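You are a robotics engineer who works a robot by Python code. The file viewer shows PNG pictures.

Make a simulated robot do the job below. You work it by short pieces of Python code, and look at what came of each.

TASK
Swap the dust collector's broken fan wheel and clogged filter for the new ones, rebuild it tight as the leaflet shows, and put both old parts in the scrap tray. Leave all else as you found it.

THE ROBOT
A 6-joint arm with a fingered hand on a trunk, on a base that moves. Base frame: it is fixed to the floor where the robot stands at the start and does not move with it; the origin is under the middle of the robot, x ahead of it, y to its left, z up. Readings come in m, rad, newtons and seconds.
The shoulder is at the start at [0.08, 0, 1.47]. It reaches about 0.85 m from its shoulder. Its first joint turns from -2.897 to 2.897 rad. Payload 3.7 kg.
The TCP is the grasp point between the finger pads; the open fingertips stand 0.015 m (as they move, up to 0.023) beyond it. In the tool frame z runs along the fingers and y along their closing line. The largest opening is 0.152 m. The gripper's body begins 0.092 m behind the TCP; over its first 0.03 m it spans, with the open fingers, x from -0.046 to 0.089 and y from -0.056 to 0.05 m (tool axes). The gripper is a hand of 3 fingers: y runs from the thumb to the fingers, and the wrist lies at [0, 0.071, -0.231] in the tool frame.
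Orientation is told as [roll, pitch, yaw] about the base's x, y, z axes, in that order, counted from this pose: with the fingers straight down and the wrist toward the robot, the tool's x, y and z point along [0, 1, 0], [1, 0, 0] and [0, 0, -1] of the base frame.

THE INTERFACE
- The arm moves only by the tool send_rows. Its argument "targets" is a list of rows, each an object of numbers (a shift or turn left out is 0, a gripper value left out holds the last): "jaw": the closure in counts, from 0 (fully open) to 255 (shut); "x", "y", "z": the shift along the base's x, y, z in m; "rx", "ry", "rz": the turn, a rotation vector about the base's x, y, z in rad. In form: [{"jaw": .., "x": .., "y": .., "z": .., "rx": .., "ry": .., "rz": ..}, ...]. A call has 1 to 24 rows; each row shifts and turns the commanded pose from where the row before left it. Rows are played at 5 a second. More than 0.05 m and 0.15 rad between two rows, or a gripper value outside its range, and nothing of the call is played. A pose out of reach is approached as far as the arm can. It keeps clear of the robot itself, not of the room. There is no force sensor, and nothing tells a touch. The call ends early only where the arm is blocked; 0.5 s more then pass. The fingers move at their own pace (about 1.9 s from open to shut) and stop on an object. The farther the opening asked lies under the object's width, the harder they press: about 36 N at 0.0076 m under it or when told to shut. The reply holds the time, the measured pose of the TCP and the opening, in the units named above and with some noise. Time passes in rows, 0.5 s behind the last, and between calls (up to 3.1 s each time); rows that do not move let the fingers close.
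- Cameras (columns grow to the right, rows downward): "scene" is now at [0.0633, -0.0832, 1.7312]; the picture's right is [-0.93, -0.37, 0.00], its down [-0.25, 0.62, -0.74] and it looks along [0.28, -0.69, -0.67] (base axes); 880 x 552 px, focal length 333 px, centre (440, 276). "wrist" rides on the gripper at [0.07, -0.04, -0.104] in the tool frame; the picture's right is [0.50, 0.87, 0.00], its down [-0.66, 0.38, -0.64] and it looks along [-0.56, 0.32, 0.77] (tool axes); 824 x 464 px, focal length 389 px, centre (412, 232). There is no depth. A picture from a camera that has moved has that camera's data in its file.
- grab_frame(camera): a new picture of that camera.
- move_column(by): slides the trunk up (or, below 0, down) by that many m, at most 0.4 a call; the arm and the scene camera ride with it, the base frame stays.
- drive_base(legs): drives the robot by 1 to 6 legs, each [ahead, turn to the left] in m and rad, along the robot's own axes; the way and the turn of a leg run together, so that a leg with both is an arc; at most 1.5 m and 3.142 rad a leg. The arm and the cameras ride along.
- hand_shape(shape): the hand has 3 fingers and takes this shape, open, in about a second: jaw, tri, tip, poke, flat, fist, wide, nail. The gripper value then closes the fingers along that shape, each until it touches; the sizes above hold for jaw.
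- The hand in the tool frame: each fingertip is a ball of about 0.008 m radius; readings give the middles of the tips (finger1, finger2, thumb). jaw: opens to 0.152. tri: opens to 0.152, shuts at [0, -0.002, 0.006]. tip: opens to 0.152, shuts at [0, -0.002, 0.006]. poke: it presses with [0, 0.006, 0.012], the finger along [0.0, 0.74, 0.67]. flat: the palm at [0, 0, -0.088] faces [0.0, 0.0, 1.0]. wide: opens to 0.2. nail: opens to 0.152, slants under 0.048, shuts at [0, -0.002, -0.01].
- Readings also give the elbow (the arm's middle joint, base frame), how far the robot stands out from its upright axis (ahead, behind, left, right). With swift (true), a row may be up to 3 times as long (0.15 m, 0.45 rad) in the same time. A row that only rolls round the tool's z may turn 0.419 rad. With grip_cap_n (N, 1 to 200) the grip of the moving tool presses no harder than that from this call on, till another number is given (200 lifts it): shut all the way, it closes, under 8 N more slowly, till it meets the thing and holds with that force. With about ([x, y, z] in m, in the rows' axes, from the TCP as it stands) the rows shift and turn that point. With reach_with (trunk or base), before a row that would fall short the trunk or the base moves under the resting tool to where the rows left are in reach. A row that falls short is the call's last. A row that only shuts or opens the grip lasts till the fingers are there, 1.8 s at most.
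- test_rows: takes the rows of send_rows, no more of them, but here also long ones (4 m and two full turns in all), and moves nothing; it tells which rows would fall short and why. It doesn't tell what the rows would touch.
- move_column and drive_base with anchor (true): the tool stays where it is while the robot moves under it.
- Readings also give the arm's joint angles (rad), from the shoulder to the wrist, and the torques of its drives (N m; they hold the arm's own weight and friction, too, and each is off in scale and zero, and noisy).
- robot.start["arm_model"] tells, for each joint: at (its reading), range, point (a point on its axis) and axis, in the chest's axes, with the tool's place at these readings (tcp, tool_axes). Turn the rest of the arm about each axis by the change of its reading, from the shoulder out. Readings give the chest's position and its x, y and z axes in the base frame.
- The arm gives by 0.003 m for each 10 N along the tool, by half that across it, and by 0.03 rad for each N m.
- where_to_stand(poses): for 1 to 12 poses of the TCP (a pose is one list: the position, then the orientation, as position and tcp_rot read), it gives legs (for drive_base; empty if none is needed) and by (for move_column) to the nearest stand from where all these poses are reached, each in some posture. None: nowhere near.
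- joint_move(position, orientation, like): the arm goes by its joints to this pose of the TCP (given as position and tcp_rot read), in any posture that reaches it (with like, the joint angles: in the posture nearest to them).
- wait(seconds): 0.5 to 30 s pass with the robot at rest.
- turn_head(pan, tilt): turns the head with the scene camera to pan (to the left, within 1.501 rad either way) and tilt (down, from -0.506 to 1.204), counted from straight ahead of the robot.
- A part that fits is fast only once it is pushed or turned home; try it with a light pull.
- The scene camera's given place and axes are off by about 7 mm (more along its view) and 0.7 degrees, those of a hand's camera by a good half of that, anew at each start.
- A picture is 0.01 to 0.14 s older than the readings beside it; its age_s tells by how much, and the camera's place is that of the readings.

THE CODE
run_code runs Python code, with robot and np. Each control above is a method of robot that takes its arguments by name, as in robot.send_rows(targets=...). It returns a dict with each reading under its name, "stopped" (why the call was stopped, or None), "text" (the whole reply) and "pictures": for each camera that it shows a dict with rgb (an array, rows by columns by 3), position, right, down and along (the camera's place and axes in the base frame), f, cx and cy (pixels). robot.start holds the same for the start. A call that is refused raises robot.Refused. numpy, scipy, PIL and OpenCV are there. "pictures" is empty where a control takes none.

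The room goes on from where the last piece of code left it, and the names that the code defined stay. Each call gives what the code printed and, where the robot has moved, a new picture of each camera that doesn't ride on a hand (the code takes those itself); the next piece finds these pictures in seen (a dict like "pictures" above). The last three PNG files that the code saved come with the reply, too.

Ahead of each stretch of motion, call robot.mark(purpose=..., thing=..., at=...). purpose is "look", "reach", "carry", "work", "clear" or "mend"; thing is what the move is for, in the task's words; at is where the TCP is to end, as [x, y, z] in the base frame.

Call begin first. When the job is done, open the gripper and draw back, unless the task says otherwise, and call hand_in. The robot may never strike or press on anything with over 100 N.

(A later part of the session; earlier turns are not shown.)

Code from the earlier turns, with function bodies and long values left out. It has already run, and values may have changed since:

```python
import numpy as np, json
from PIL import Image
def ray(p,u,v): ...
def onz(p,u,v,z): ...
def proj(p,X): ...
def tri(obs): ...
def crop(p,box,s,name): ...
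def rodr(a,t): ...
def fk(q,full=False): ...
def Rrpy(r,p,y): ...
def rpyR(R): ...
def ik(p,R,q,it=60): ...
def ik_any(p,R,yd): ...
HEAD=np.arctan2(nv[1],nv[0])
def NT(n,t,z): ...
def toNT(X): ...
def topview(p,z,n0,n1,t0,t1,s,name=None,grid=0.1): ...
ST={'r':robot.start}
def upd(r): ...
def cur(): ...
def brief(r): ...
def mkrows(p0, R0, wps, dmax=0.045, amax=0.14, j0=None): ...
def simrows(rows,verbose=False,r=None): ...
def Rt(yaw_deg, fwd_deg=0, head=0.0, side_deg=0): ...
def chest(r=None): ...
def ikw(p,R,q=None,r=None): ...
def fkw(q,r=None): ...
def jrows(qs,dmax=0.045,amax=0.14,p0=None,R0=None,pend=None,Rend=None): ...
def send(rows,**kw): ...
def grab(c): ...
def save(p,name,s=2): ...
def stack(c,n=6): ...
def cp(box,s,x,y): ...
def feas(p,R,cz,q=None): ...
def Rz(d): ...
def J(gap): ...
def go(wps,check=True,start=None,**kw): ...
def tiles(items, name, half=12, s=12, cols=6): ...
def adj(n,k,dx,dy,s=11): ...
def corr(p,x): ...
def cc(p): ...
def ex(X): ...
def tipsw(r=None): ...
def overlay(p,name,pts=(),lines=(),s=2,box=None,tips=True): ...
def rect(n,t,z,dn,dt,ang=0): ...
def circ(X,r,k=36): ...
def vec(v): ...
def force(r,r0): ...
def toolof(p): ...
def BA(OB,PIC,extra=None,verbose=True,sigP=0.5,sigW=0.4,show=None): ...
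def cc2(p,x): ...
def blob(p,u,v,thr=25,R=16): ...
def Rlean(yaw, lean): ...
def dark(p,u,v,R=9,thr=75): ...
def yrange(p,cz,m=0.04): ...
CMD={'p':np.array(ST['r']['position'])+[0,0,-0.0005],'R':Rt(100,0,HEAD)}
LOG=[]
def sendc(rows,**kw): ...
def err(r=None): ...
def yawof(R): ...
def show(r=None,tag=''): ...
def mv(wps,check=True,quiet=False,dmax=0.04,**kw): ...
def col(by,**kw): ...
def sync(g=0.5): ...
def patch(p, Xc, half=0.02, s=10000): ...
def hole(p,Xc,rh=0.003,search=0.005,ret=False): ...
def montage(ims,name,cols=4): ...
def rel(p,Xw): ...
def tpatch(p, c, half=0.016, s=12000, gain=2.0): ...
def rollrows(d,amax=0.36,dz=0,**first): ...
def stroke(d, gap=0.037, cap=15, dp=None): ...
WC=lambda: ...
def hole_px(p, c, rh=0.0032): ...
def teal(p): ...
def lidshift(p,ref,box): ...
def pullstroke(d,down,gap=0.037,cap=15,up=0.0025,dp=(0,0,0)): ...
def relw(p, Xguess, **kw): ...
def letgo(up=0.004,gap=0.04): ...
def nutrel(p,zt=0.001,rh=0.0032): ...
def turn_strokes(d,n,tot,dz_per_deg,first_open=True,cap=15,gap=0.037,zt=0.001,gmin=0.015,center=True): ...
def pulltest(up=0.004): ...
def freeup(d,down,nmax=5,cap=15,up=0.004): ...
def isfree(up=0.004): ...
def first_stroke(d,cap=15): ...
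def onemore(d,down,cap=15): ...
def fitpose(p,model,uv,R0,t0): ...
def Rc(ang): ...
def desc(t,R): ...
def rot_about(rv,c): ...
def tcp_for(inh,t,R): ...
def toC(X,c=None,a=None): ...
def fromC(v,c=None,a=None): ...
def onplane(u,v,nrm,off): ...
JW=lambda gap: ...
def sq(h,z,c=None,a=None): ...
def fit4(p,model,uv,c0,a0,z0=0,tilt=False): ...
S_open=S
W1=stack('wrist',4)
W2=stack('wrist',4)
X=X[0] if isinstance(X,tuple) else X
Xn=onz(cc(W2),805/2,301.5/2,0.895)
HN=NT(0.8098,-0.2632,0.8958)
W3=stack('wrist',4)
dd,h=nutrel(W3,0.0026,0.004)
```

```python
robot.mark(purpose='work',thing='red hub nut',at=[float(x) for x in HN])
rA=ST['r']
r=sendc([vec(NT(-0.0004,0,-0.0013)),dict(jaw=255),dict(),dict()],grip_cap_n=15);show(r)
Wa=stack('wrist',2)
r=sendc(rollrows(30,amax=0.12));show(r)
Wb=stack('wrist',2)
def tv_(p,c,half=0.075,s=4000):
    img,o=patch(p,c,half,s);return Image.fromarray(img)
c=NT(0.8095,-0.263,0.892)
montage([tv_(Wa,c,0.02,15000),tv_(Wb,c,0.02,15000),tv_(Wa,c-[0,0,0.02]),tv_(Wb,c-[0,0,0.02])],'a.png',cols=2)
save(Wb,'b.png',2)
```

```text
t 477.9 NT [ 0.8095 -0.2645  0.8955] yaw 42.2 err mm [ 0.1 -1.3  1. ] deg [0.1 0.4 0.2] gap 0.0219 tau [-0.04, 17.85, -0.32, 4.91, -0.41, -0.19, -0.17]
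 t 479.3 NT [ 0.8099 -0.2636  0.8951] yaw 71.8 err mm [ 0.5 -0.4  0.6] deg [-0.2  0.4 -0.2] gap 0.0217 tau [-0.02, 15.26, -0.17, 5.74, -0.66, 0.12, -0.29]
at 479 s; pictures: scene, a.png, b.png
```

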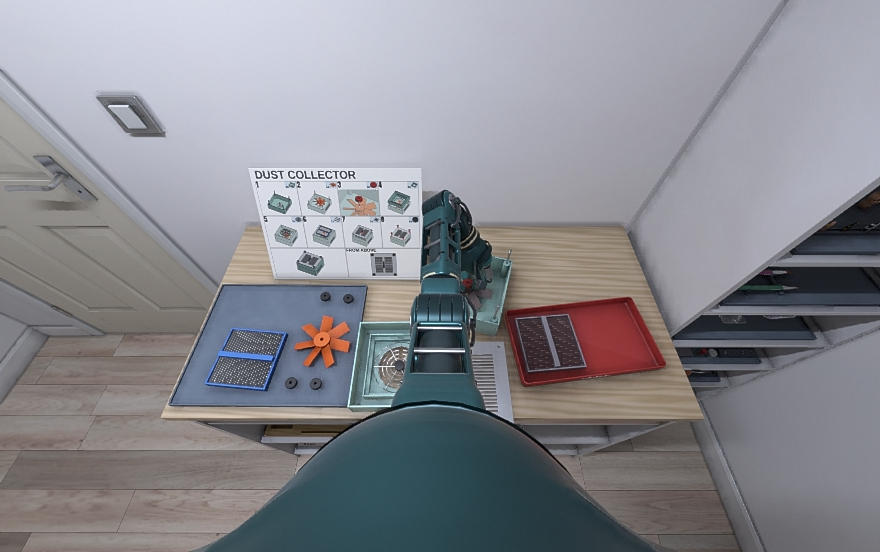

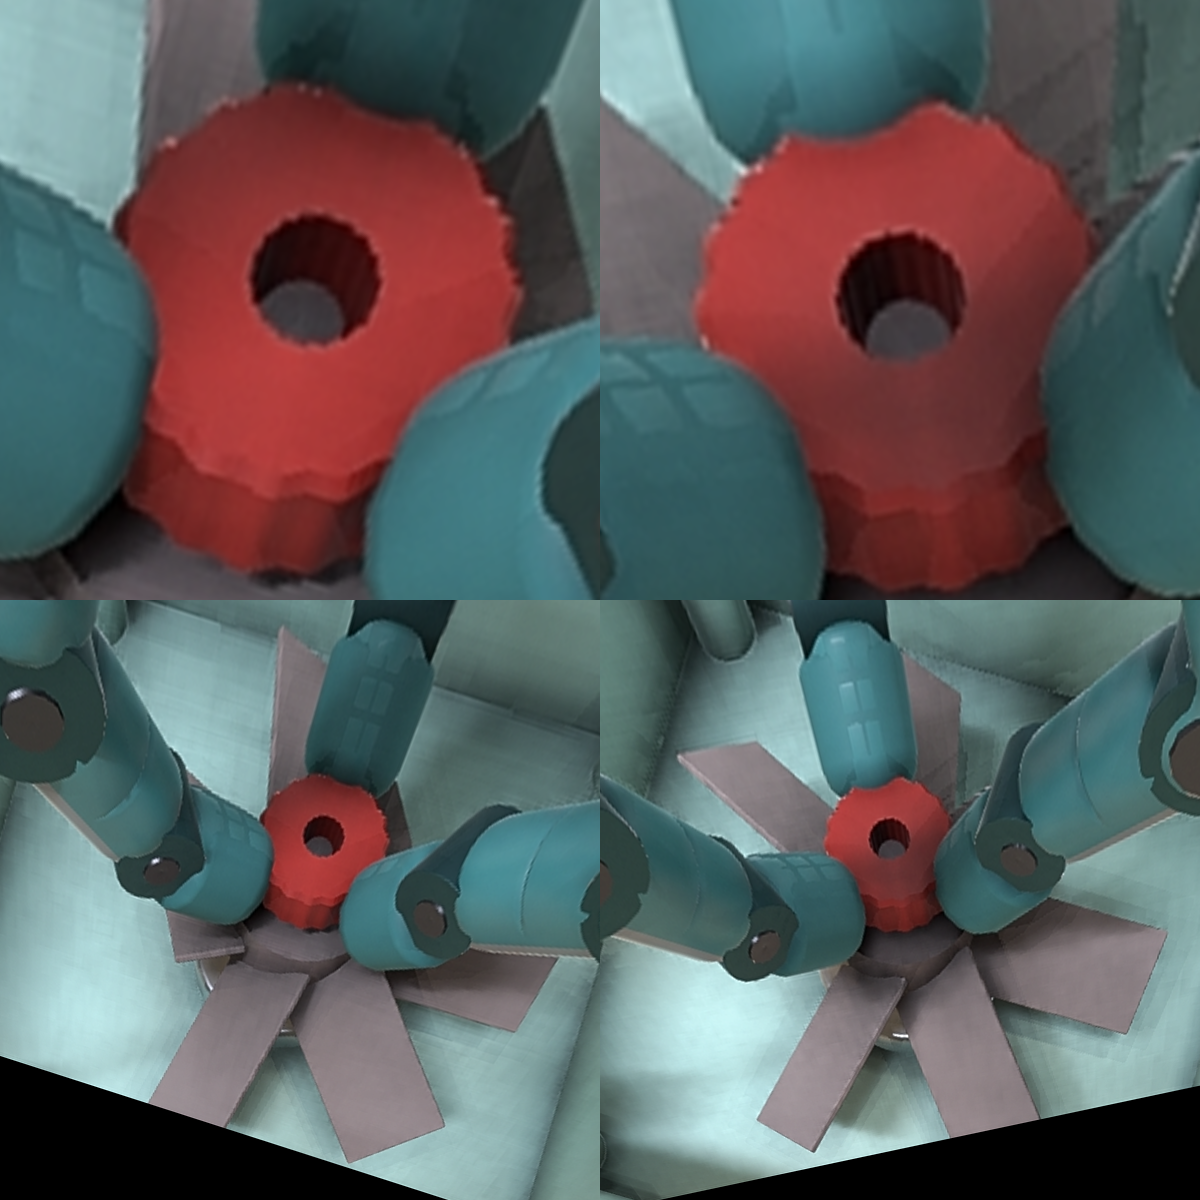

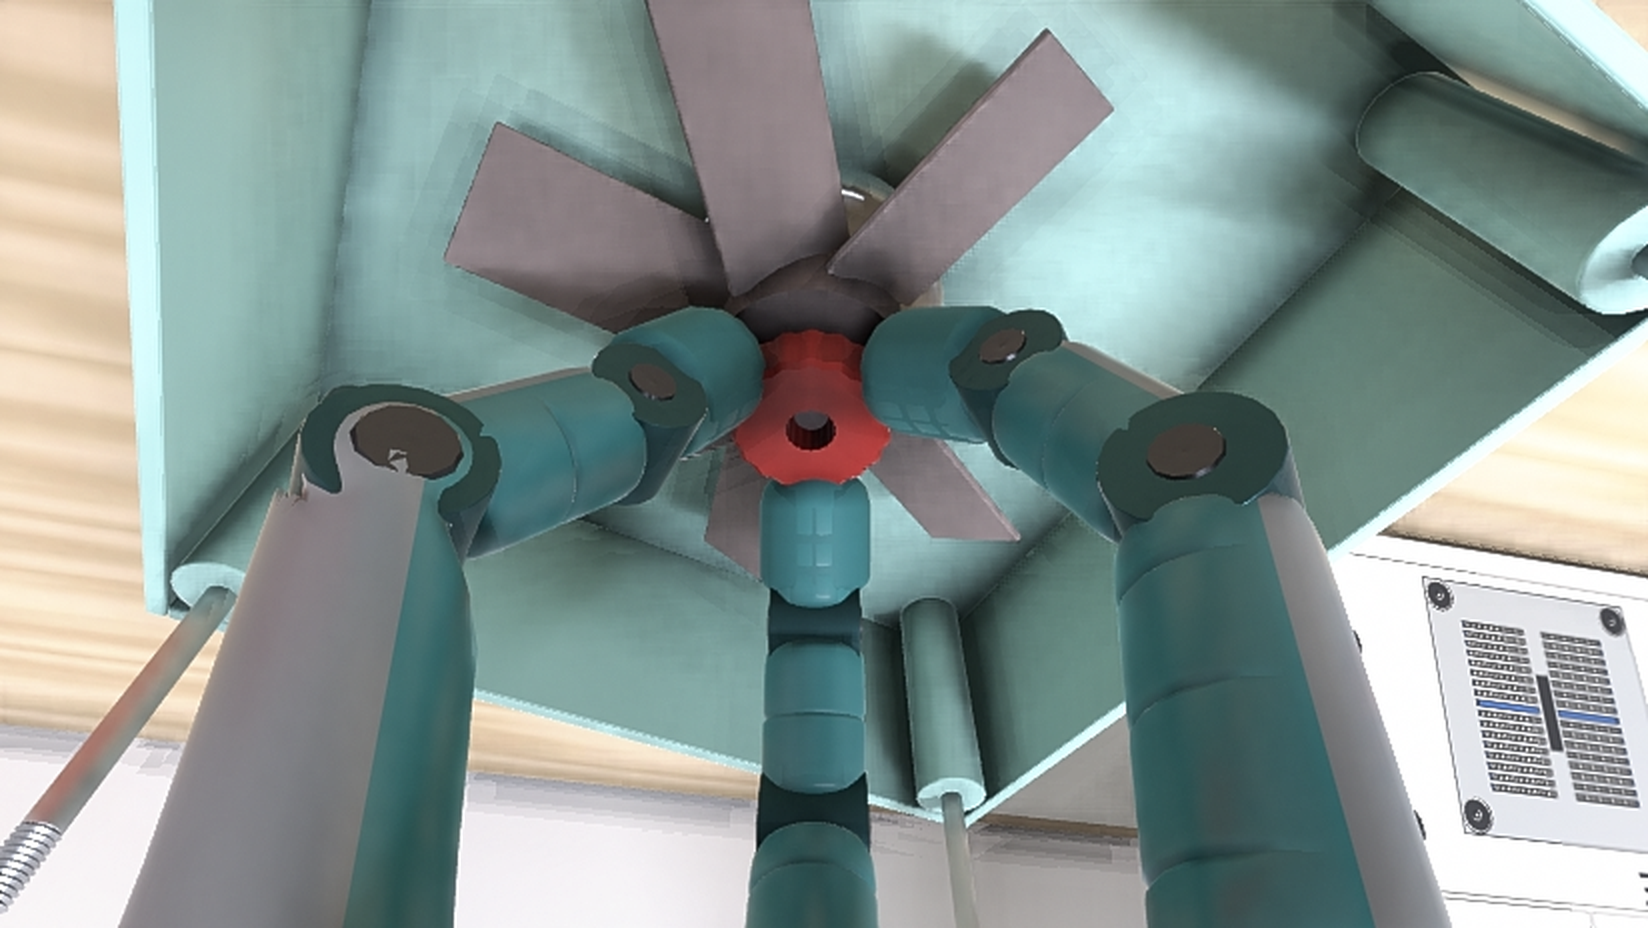

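```python
ims=[]
for p in (Wa,Wb):
    dd,h=nutrel(p,0.003,0.004);print(toNT(dd)*1000);ims.append(tpatch(p,rel(p,h),half=0.018,s=18000,gain=1.2))
montage(ims,'a.png',cols=2)
for k in range(-8,0): print(LOG[k][2]['joint torques'],LOG[k][2]['joint angles'])
```

```text
[ 1.0366  0.4522 -3.    ]
[ 0.9321 -0.3596 -2.9999]
[-0.26, 4.53, -0.32, 7.18, -0.3, 0.99, -0.17] [-0.407, -0.175, 0.0, 1.707, -0.353, -0.909, -2.574]
[-0.41, 4.32, -0.29, 5.84, -0.19, 0.68, -0.03] [-0.41, -0.173, 0.0, 1.7, -0.361, -0.909, -2.569]
[0.64, 3.25, -0.21, 6.04, -0.16, 0.69, -0.25] [-0.408, -0.173, 0.0, 1.693, -0.36, -0.899, -2.566]
[-0.07, 4.57, -0.27, 5.91, -0.22, 0.67, -0.18] [-0.405, -0.19, 0.0, 1.974, -0.302, -1.145, -2.67]
[-0.2, 15.6, -0.13, 5.32, -0.54, 0.06, -0.24] [0.016, 0.801, 0.0, 0.977, -0.702, -1.997, -1.393]
[0.24, 16.75, -0.26, 5.22, -0.32, -0.23, -0.2] [0.049, 0.99, 0.0, 0.422, -0.501, -1.911, -0.831]
[-0.04, 17.85, -0.32, 4.91, -0.41, -0.19, -0.17] [0.051, 0.981, 0.0, 0.435, -0.503, -1.913, -0.836]
[-0.02, 15.26, -0.17, 5.74, -0.66, 0.12, -0.29] [0.012, 0.768, 0.0, 0.881, -0.691, -1.833, -1.389]
at 479 s; pictures: a.png
```

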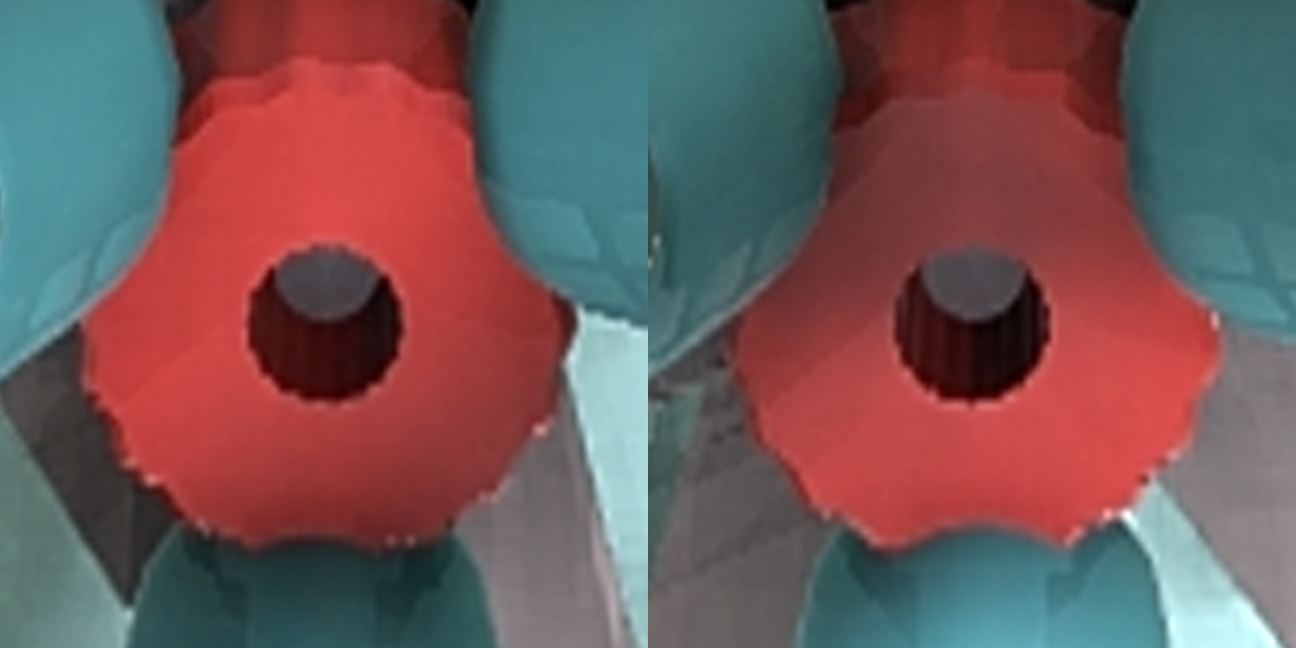

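```python
r=sendc(rollrows(79,amax=0.3));show(r)
Wc=stack('wrist',2)
dd,h=nutrel(Wc,0.003,0.004);print(toNT(dd)*1000);ims.append(tpatch(Wc,rel(Wc,h),half=0.018,s=18000,gain=1.2))
montage(ims,'a.png',cols=3)
```

```text
t 480.8 NT [ 0.8089 -0.2607  0.8945] yaw 151.0 err mm [-0.5  2.5 -0. ] deg [ 0.  -0.3 -0. ] gap 0.0225 tau [-0.6, 14.18, -0.43, 7.19, -0.11, 1.62, -0.04]
[ 0.2694  0.5491 -2.9999]
at 481 s; pictures: scene, a.png
```

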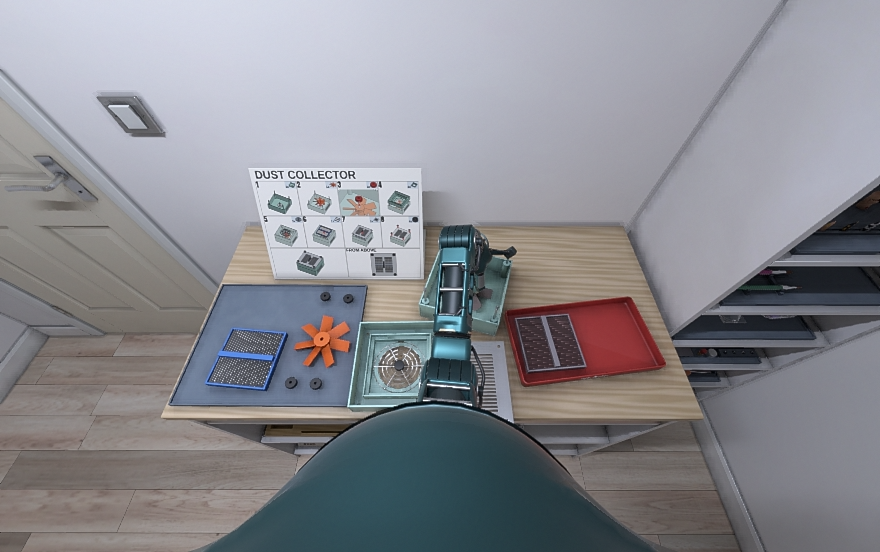

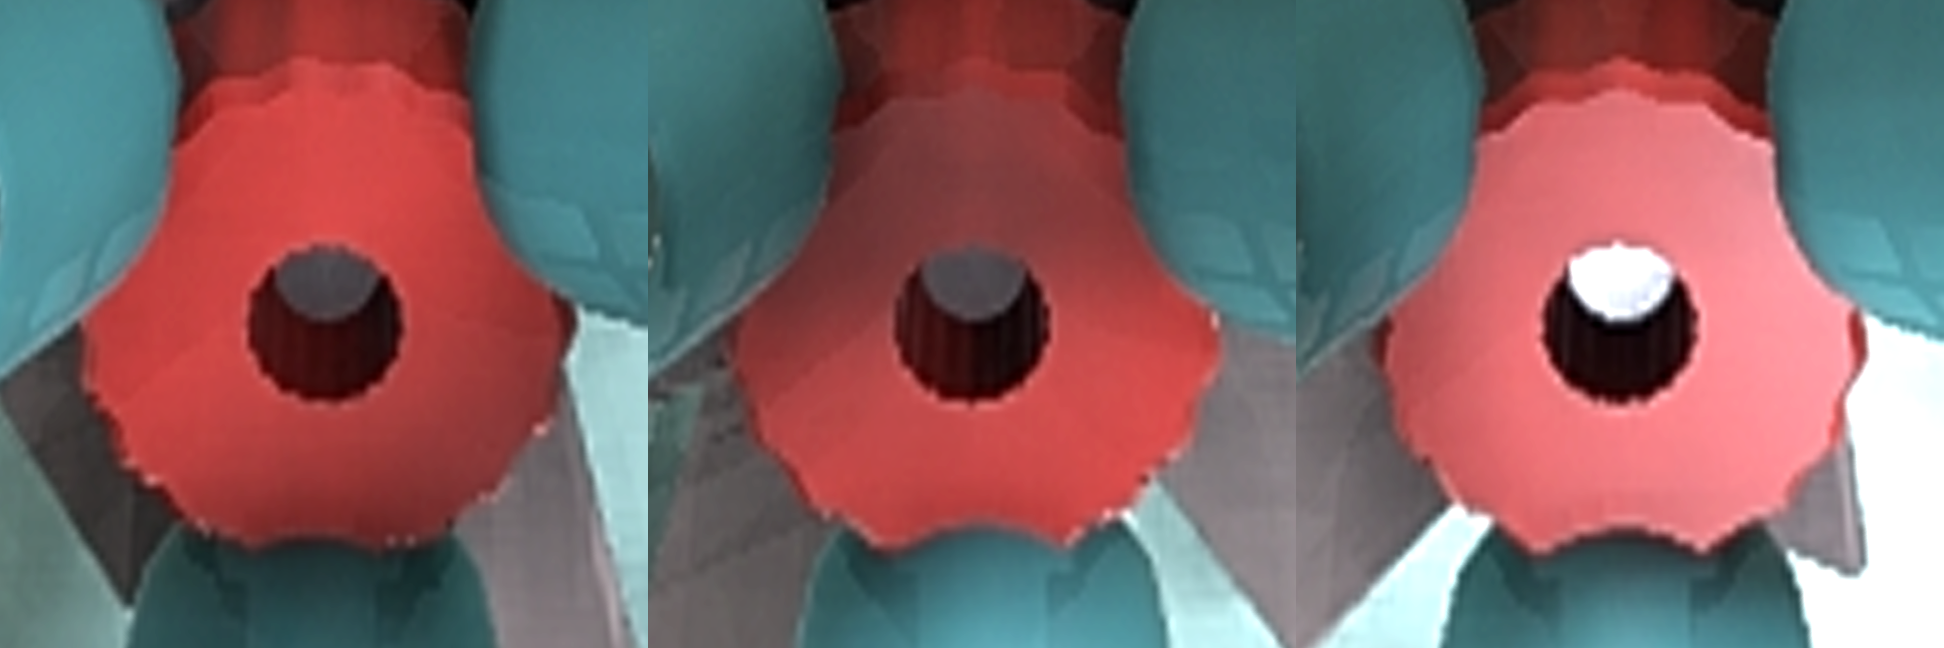

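```python
def strokes(d,n,tot,dz_per_deg,back0=None,cap=15,gap=0.039,zt=0.003,rh=0.004,gmin=0.016):
    ims=[];acc=np.zeros(3)
    for i in range(n):
        b=d if (i>0 or back0 is None) else back0
        rows=[dict(jaw=J(gap))]+rollrows(-b)
        acc+=[0,0,dz_per_deg*d]
        if np.linalg.norm(acc)>0.0007: rows+=[vec(acc)];acc=np.zeros(3)
        rows+=[dict(jaw=255)]+rollrows(d)
        r=sendc(rows,grip_cap_n=cap);tot+=d
        p=grab('wrist');dd,h=nutrel(p,zt,rh);e=err()
        print(tot,'rel',(toNT(dd)*1000).round(1)[:2],'err',e[0].round(1),e[1].round(1),'gap',r['finger_gap'],'z',r['position'][2],'tau',r['joint torques'])
        ims.append(tpatch(p,rel(p,h),gain=1.2).resize((320,320)))
        if r['finger_gap']<gmin or r['finger_gap']>0.032: print('GRIP LOST?');break
    montage(ims,'a.png',cols=5);crop(p,(300,110,520,310),3,'b.png')
    return tot
tot=strokes(117,4,109,0.001/360,back0=108)
```

```text
226 rel [-0.7  0.7] err [0.8 0.1 0.4] [-0.2 -0.2  0. ] gap 0.022 z 0.8949 tau [-0.18, 13.77, -0.23, 7.02, 0.17, 1.29, -0.04]
343 rel [-0.1  0.2] err [-0.1  1.7  0.7] [-0.3 -0.4  0.2] gap 0.0235 z 0.8952 tau [1.36, 14.97, -0.21, 7.14, -0.47, 1.88, -0.28]
460 rel [0.4 1. ] err [-1.4 -0.1  0.1] [-0.5 -0.4  0. ] gap 0.0236 z 0.8956 tau [0.83, 14.57, -0.45, 6.93, -0.2, 2.26, -0.17]
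577 rel [-1.5  0.8] err [ 1.6  0.5 -0.2] [-0.3 -0.3  0. ] gap 0.0201 z 0.8953 tau [0.9, 14.72, -0.34, 6.76, -0.55, 1.05, -0.34]
at 503 s; pictures: scene, a.png, b.png
```

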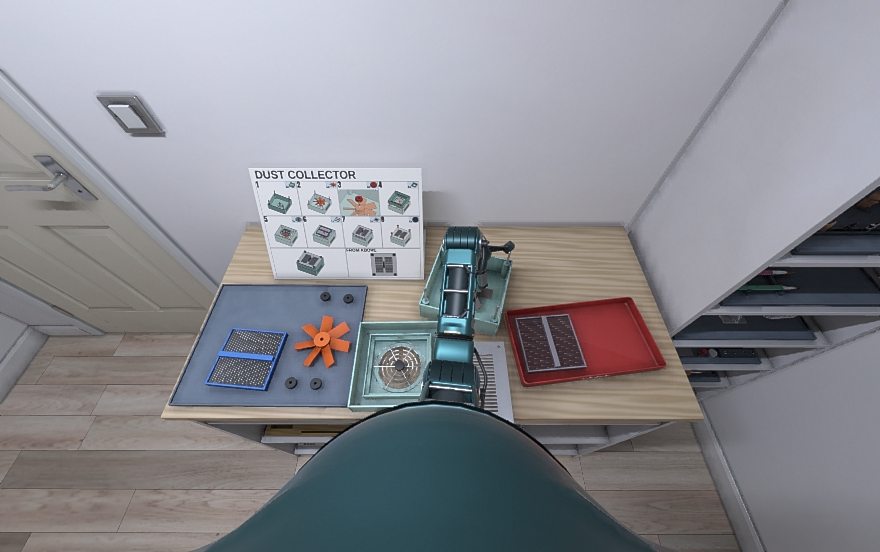

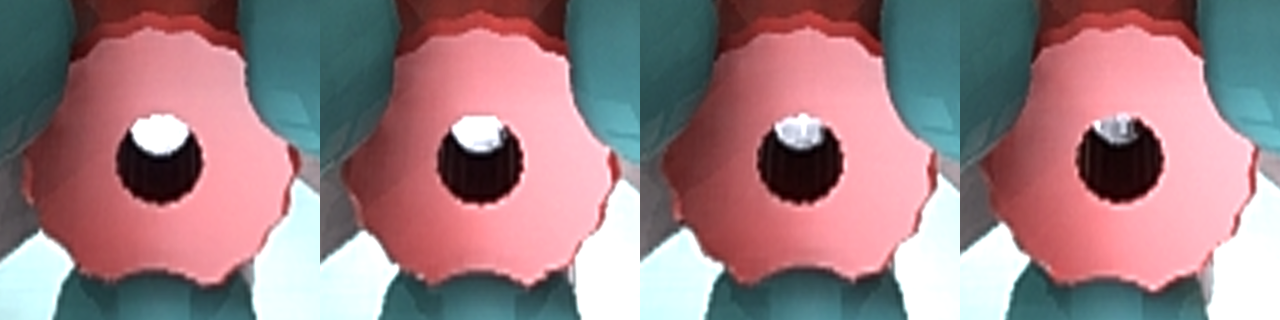

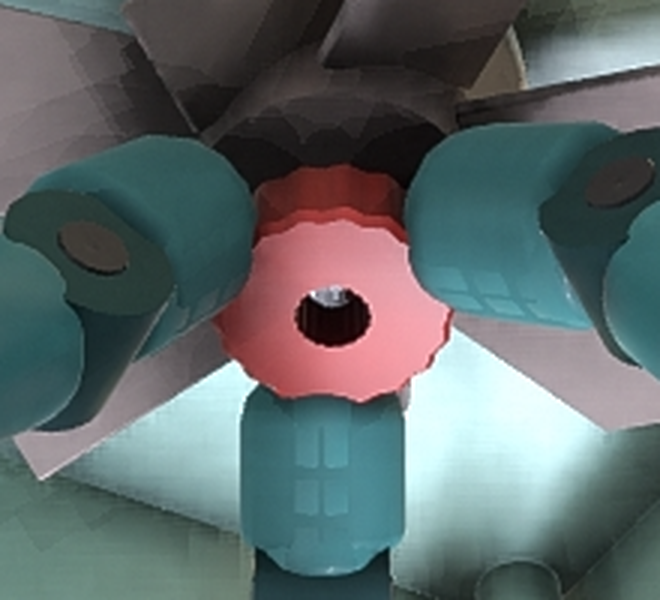

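```python
tot=strokes(117,3,tot,0.00125/360)
print(isfree(0.004))
```

```text
694 rel [-0.7  2.1] err [ 0.4 -0.7  1.2] [-0.3 -0.2  0.4] gap 0.0222 z 0.8967 tau [-0.55, 14.97, -0.23, 7.49, 0.32, 1.81, -0.02]
811 rel [1.3 0.4] err [-2.3  1.5  0.3] [-0.4 -0.3  0.4] gap 0.0228 z 0.8966 tau [1.13, 15.89, -0.4, 7.78, -0.48, 2.17, -0.28]
928 rel [-0.6  2. ] err [ 0.7 -0.8  1.8] [-0.3 -0.6  0.1] gap 0.0232 z 0.8981 tau [-0.53, 13.43, -0.29, 6.84, 0.37, 1.57, -0.04]
pull: err 1.8 -1.7 tau [-0.45, 16.21, -0.2, 7.43, 0.11, 1.6, 0.0] gap 0.023
False
at 519 s; pictures: scene, a.png, b.png
```

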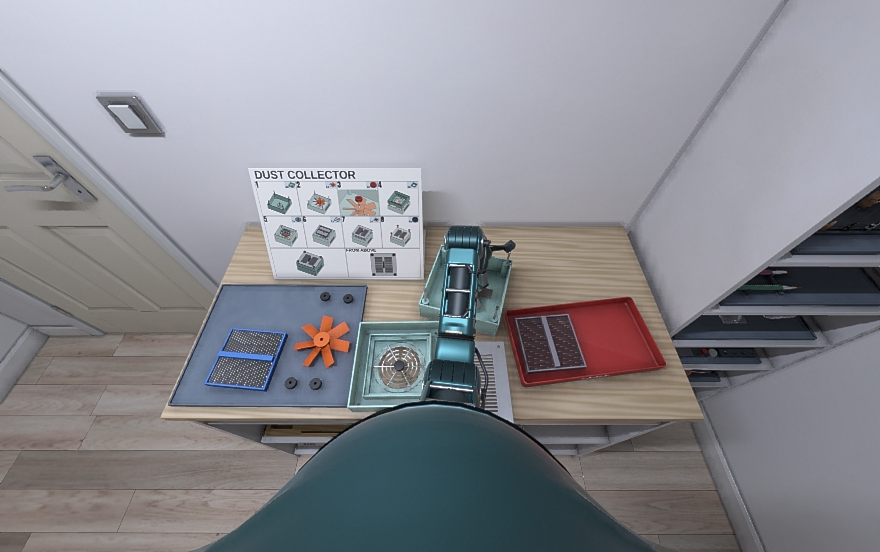

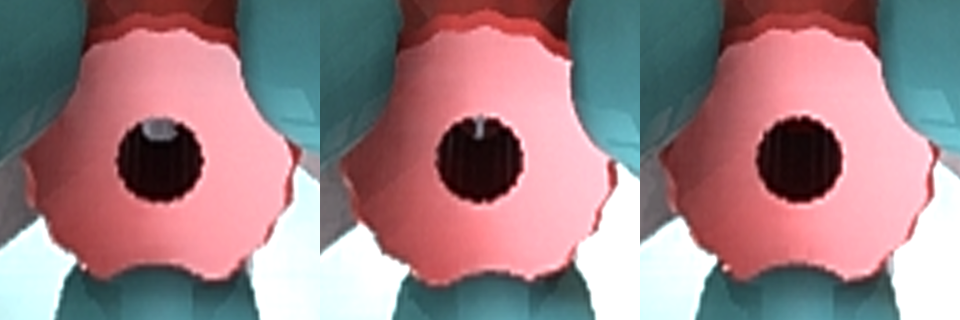

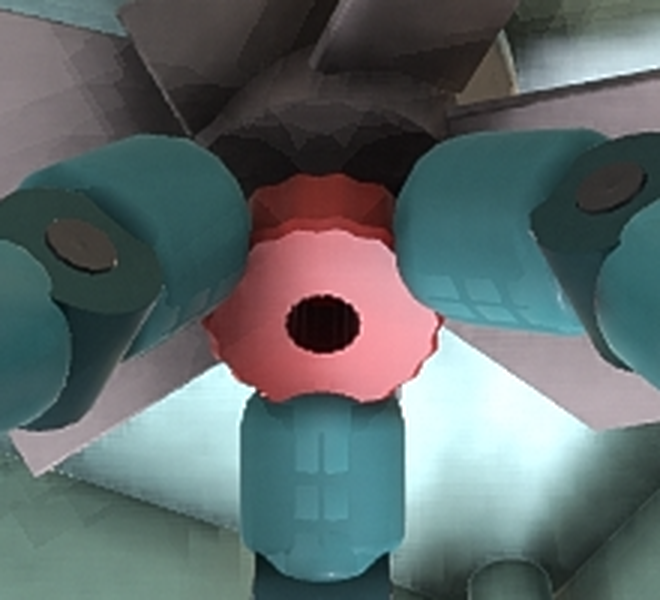

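```python
print(CMD['p'][2])
r=sendc([dict(jaw=J(0.039)),dict(z=-0.0025)]+rollrows(-117)+[dict(jaw=255)]+rollrows(117),grip_cap_n=15);tot+=117;show(r)
tot=strokes(117,1,tot,0.00125/360)
Wd=stack('wrist',2)
print(isfree(0.004))
We=stack('wrist',2)
montage([Image.fromarray(p['rgb']).crop((300,110,520,310)).resize((660,600),Image.LANCZOS) for p in (Wd,We)],'a.png',cols=2)
```

```text
0.9002875
 t 524.9 NT [ 0.8093 -0.2618  0.8994] yaw 160.1 err mm [-0.1  1.4  1.6] deg [-0.5 -0.3  0.1] gap 0.0221 tau [-0.43, 15.13, -0.38, 7.49, 0.21, 1.71, -0.04]
1162 rel [ 0.2 -0.1] err [0.2 0.9 1.8] [-0.4 -0.2  0.2] gap 0.0239 z 0.8996 tau [1.46, 14.14, -0.21, 6.98, -0.59, 1.69, -0.36]
pull: err 1.8 -3.6 tau [1.43, 16.32, -0.24, 8.17, -0.78, 1.69, -0.37] gap 0.0234
False
at 531 s; pictures: scene, b.png, a.png
```

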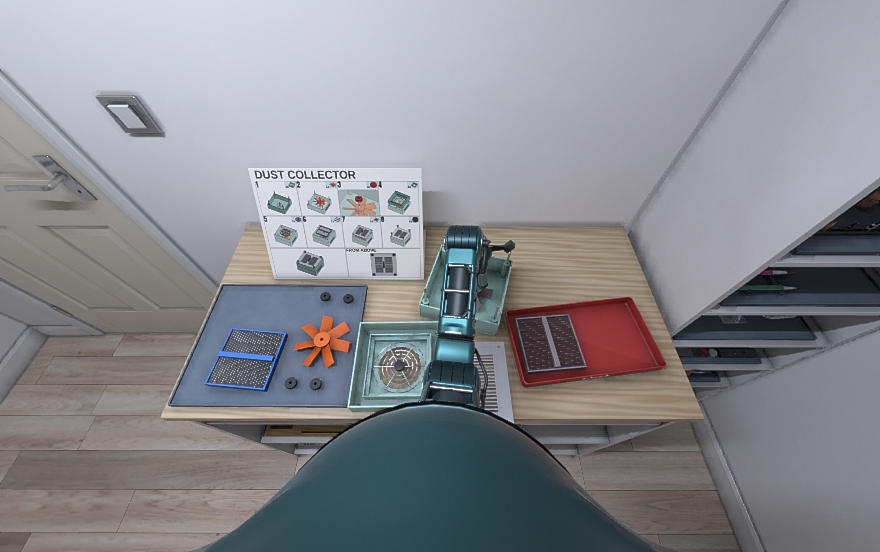

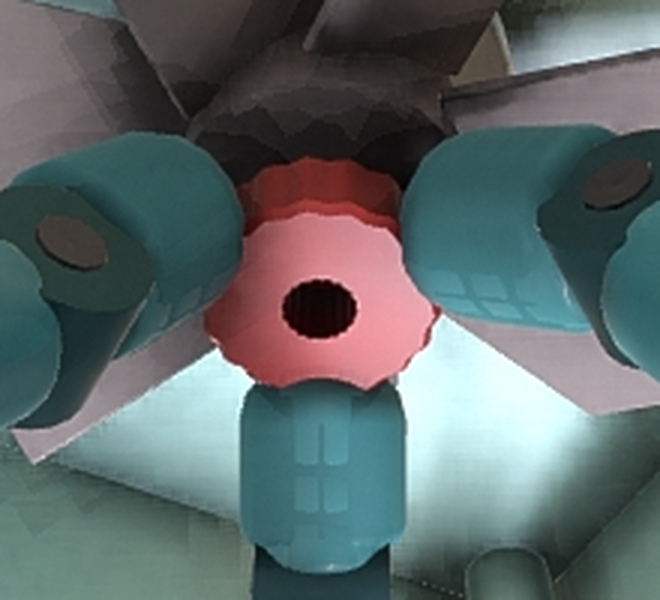

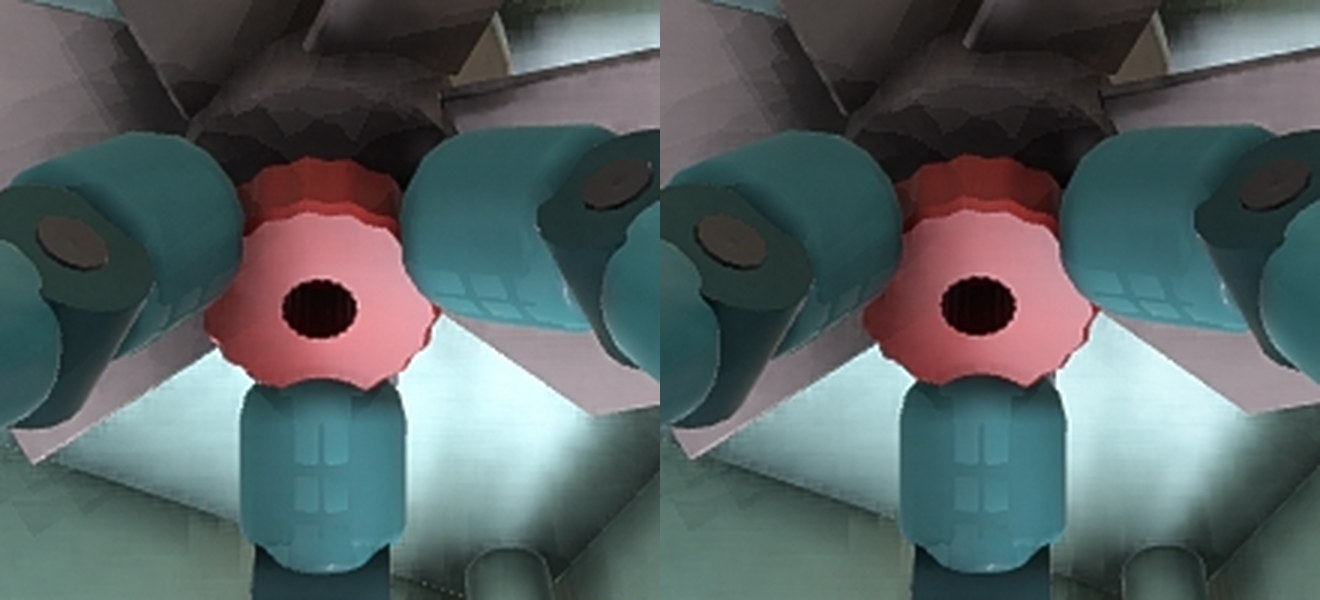

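```python
r=sendc([dict(jaw=J(0.039)),dict(z=-0.0035)]+rollrows(-117)+[dict(jaw=255)]+rollrows(117),grip_cap_n=15);tot+=117;show(r)
Wd=stack('wrist',2)
print(isfree(0.005))
We=stack('wrist',2)
montage([Image.fromarray(p['rgb']).crop((300,110,520,310)).resize((660,600),Image.LANCZOS) for p in (Wd,We)],'a.png',cols=2)
```

```text
t 536.2 NT [ 0.8105 -0.2622  0.9003] yaw 160.4 err mm [1.1 1.  2. ] deg [-0.2 -0.3  0.4] gap 0.0246 tau [1.32, 14.14, -0.06, 7.06, -0.46, 1.57, -0.33]
pull: err 2.0 -2.5 tau [0.94, 17.21, -0.18, 8.91, -0.52, 1.73, -0.26] gap 0.0245
False
at 537 s; pictures: scene, a.png
```

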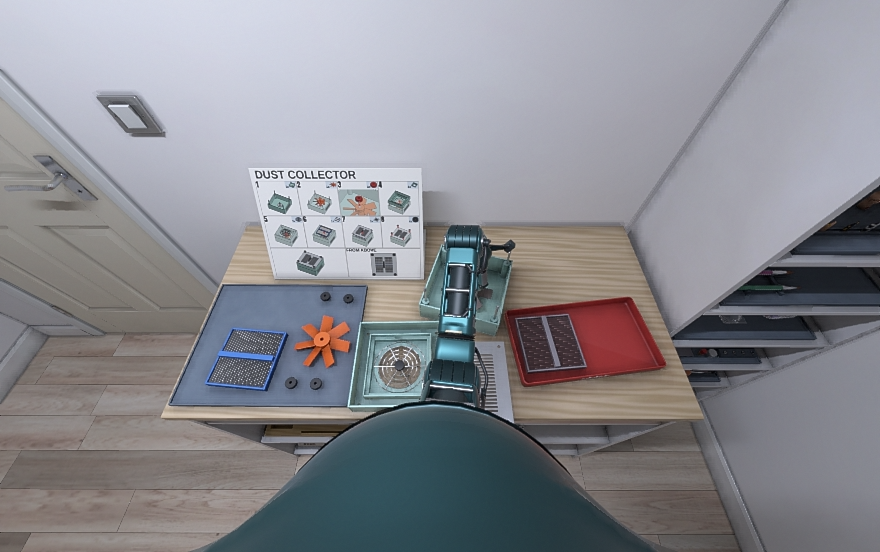

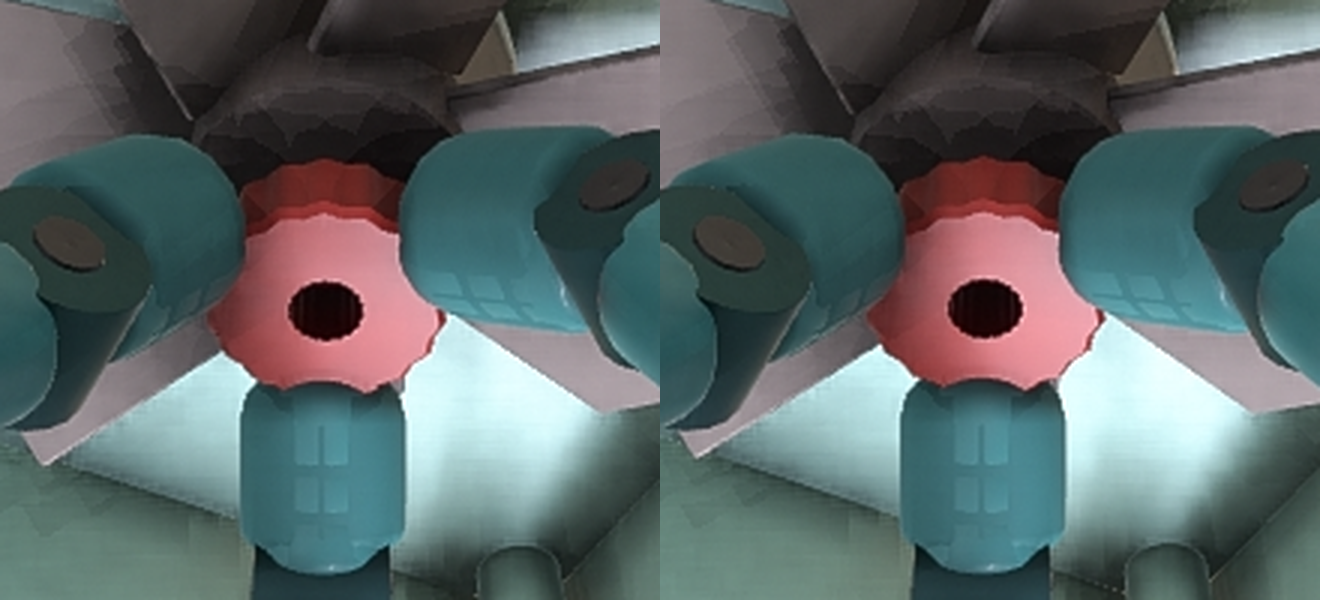

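```python
def gam(p,g=0.55):
    q=dict(p);q['rgb']=(255*(p['rgb']/255.)**g).astype(np.uint8);return q
We=stack('wrist',8)
for nm,p in (('a',Wc),('b',We)):
    dd,h=nutrel(p,0.003,0.004);print(toNT(h))
    overlay(gam(p),nm+'.png',lines=[circ(h,0.004),circ(h-[0,0,0.013],0.019),circ(h-[0,0,0.017],0.019)],s=7,box=(330,110,490,260),tips=False)
```

```text
[ 0.8096 -0.2642  0.8922]
[ 0.8101 -0.2634  0.8965]
at 537 s; pictures: a.png, b.png
```

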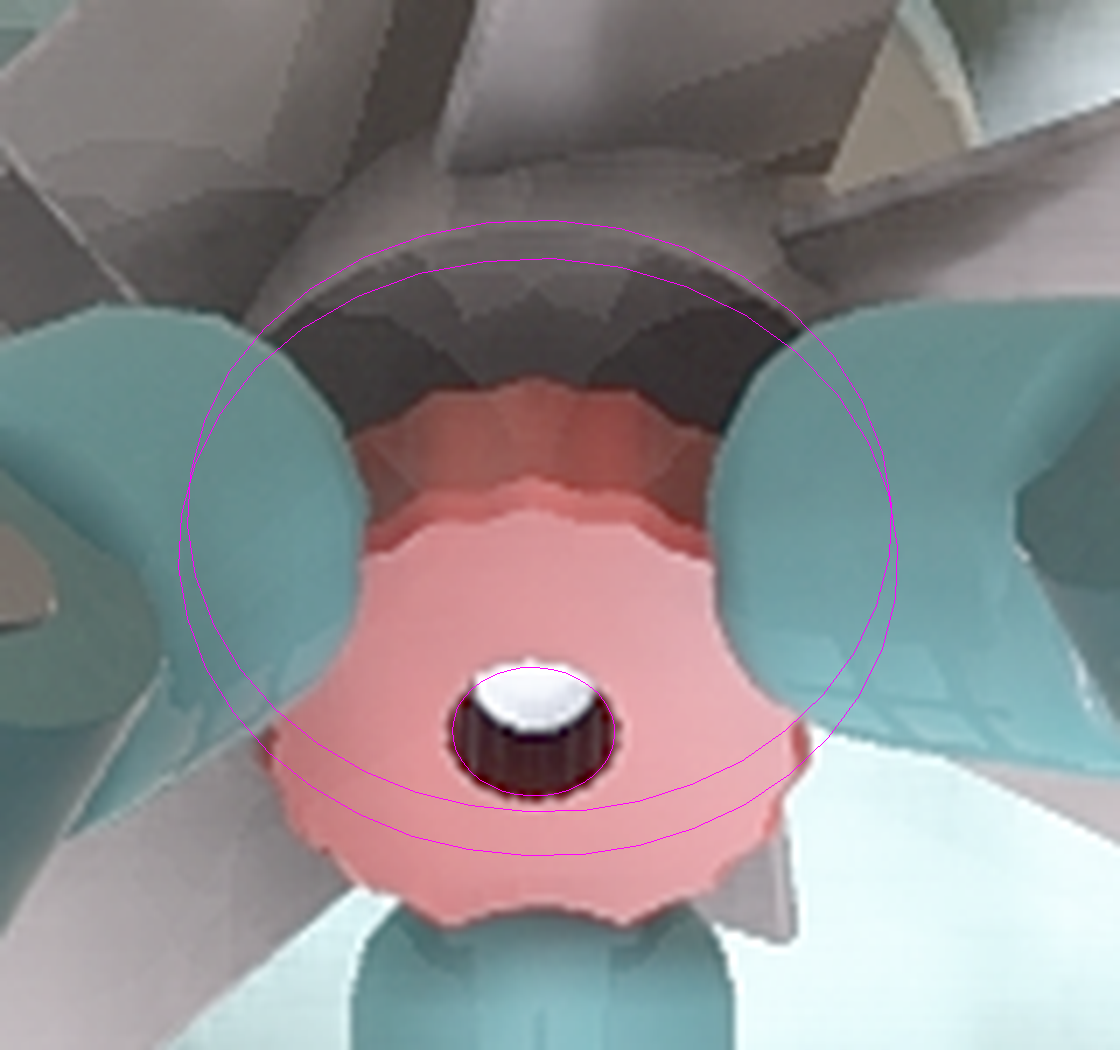

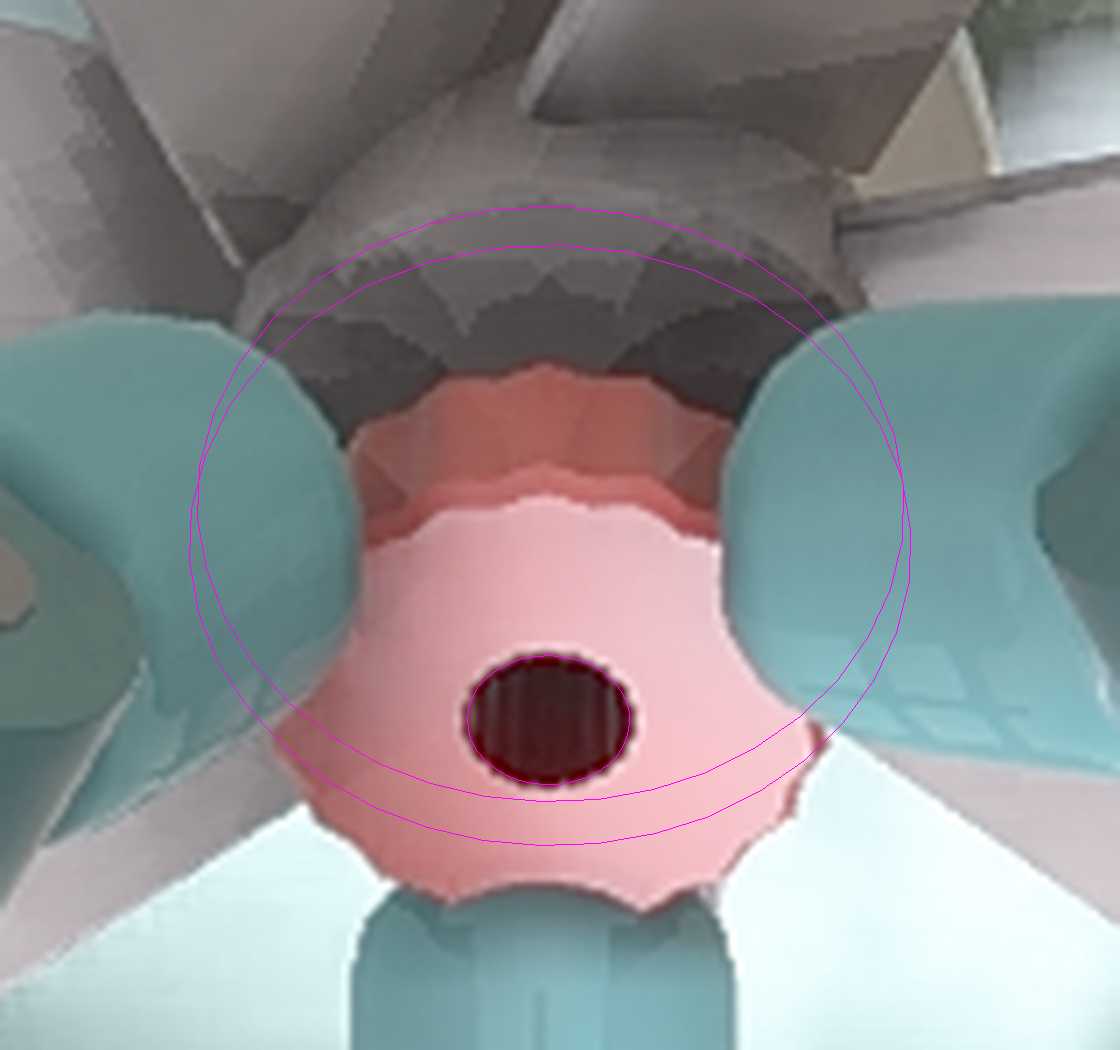

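```python
r=sendc([dict(jaw=J(0.039)),dict(z=-0.0045)]+rollrows(-117)+[dict(jaw=255)]+rollrows(117),grip_cap_n=15);tot+=117;show(r)
Wd=stack('wrist',2)
print(tot,isfree(0.005))
We=stack('wrist',2)
montage([Image.fromarray(gam(p)['rgb']).crop((300,110,520,310)).resize((660,600),Image.LANCZOS) for p in (Wd,We)],'a.png',cols=2)
```

```text
t 542.0 NT [ 0.8101 -0.2622  0.9007] yaw 160.4 err mm [0.7 1.  1.9] deg [-0.4 -0.5  0.4] gap 0.0224 tau [1.14, 14.91, -0.38, 7.58, -0.43, 1.8, -0.34]
pull: err 1.9 -2.7 tau [1.21, 16.92, -0.29, 8.99, -0.63, 1.91, -0.35] gap 0.0224
1396 False
at 542 s; pictures: scene, a.png
```

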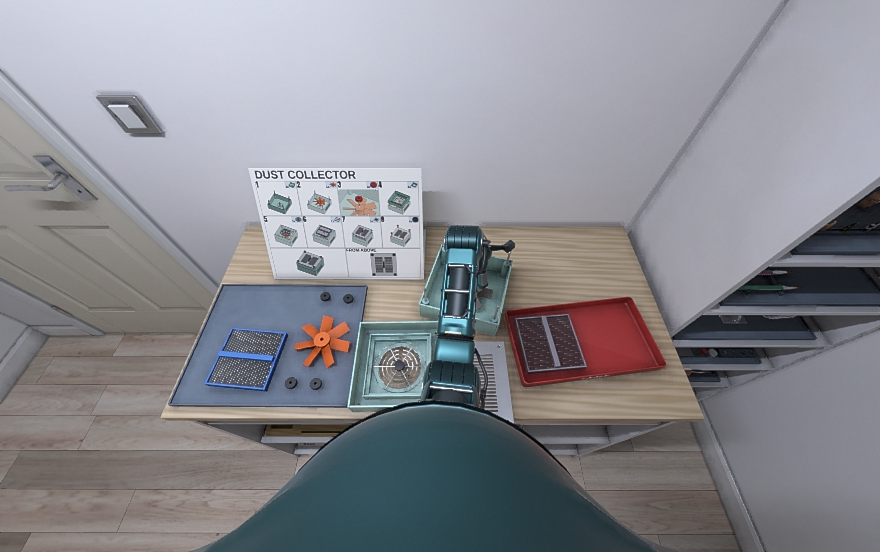

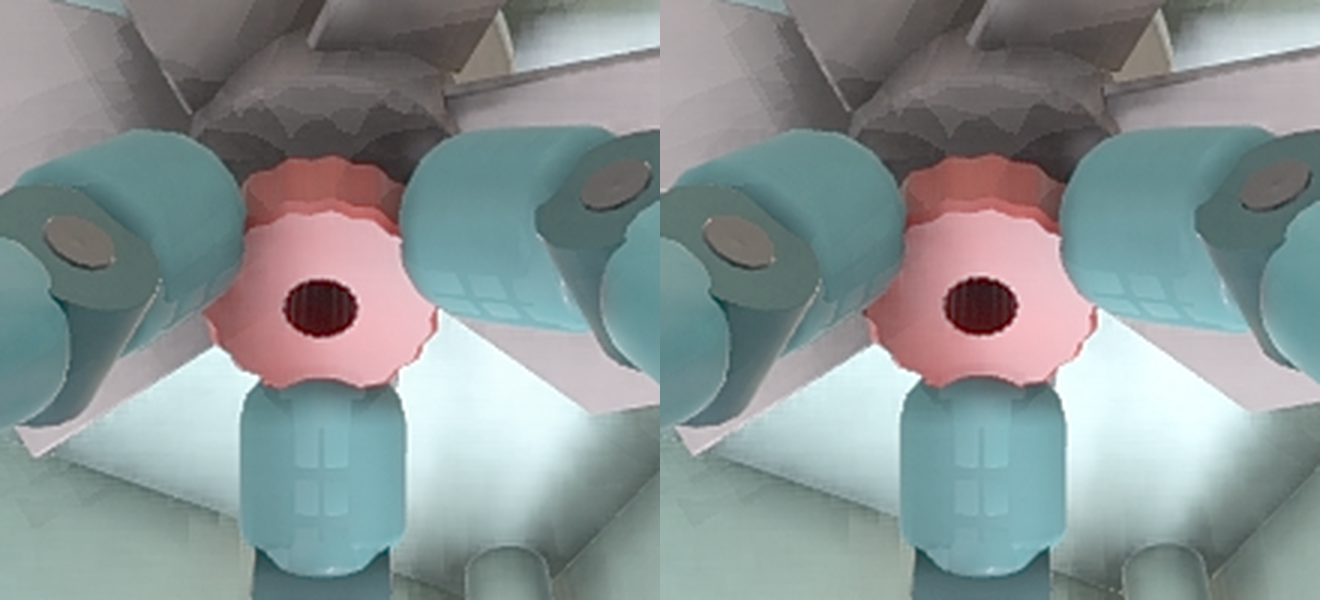

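```python
r=sendc([dict(jaw=J(0.039)),dict(z=-0.0045)]+rollrows(-117)+[dict(jaw=255)]+rollrows(117),grip_cap_n=15);tot+=117;show(r)
tot=strokes(117,1,tot,0.00125/360)
Wd=stack('wrist',2)
print(tot,isfree(0.005))
We=stack('wrist',2)
montage([Image.fromarray(gam(p)['rgb']).crop((300,110,520,310)).resize((660,600),Image.LANCZOS) for p in (Wd,We)],'a.png',cols=2)
```

```text
t 547.9 NT [ 0.8112 -0.2618  0.9003] yaw 160.0 err mm [1.8 1.4 1. ] deg [-0.3 -0.1  0. ] gap 0.0208 tau [-0.11, 12.89, -0.3, 6.64, 0.11, 1.03, -0.05]
1630 rel [-0.5  1.3] err [0.3 1.  1.9] [-0.2 -0.2  0.2] gap 0.0206 z 0.9012 tau [0.07, 13.07, -0.15, 5.86, -0.04, 0.76, -0.16]
pull: err 1.9 1.3 tau [-0.25, 13.62, -0.33, 5.84, -0.19, 0.69, -0.12] gap 0.0206
1630 True
at 553 s; pictures: scene, b.png, a.png
```

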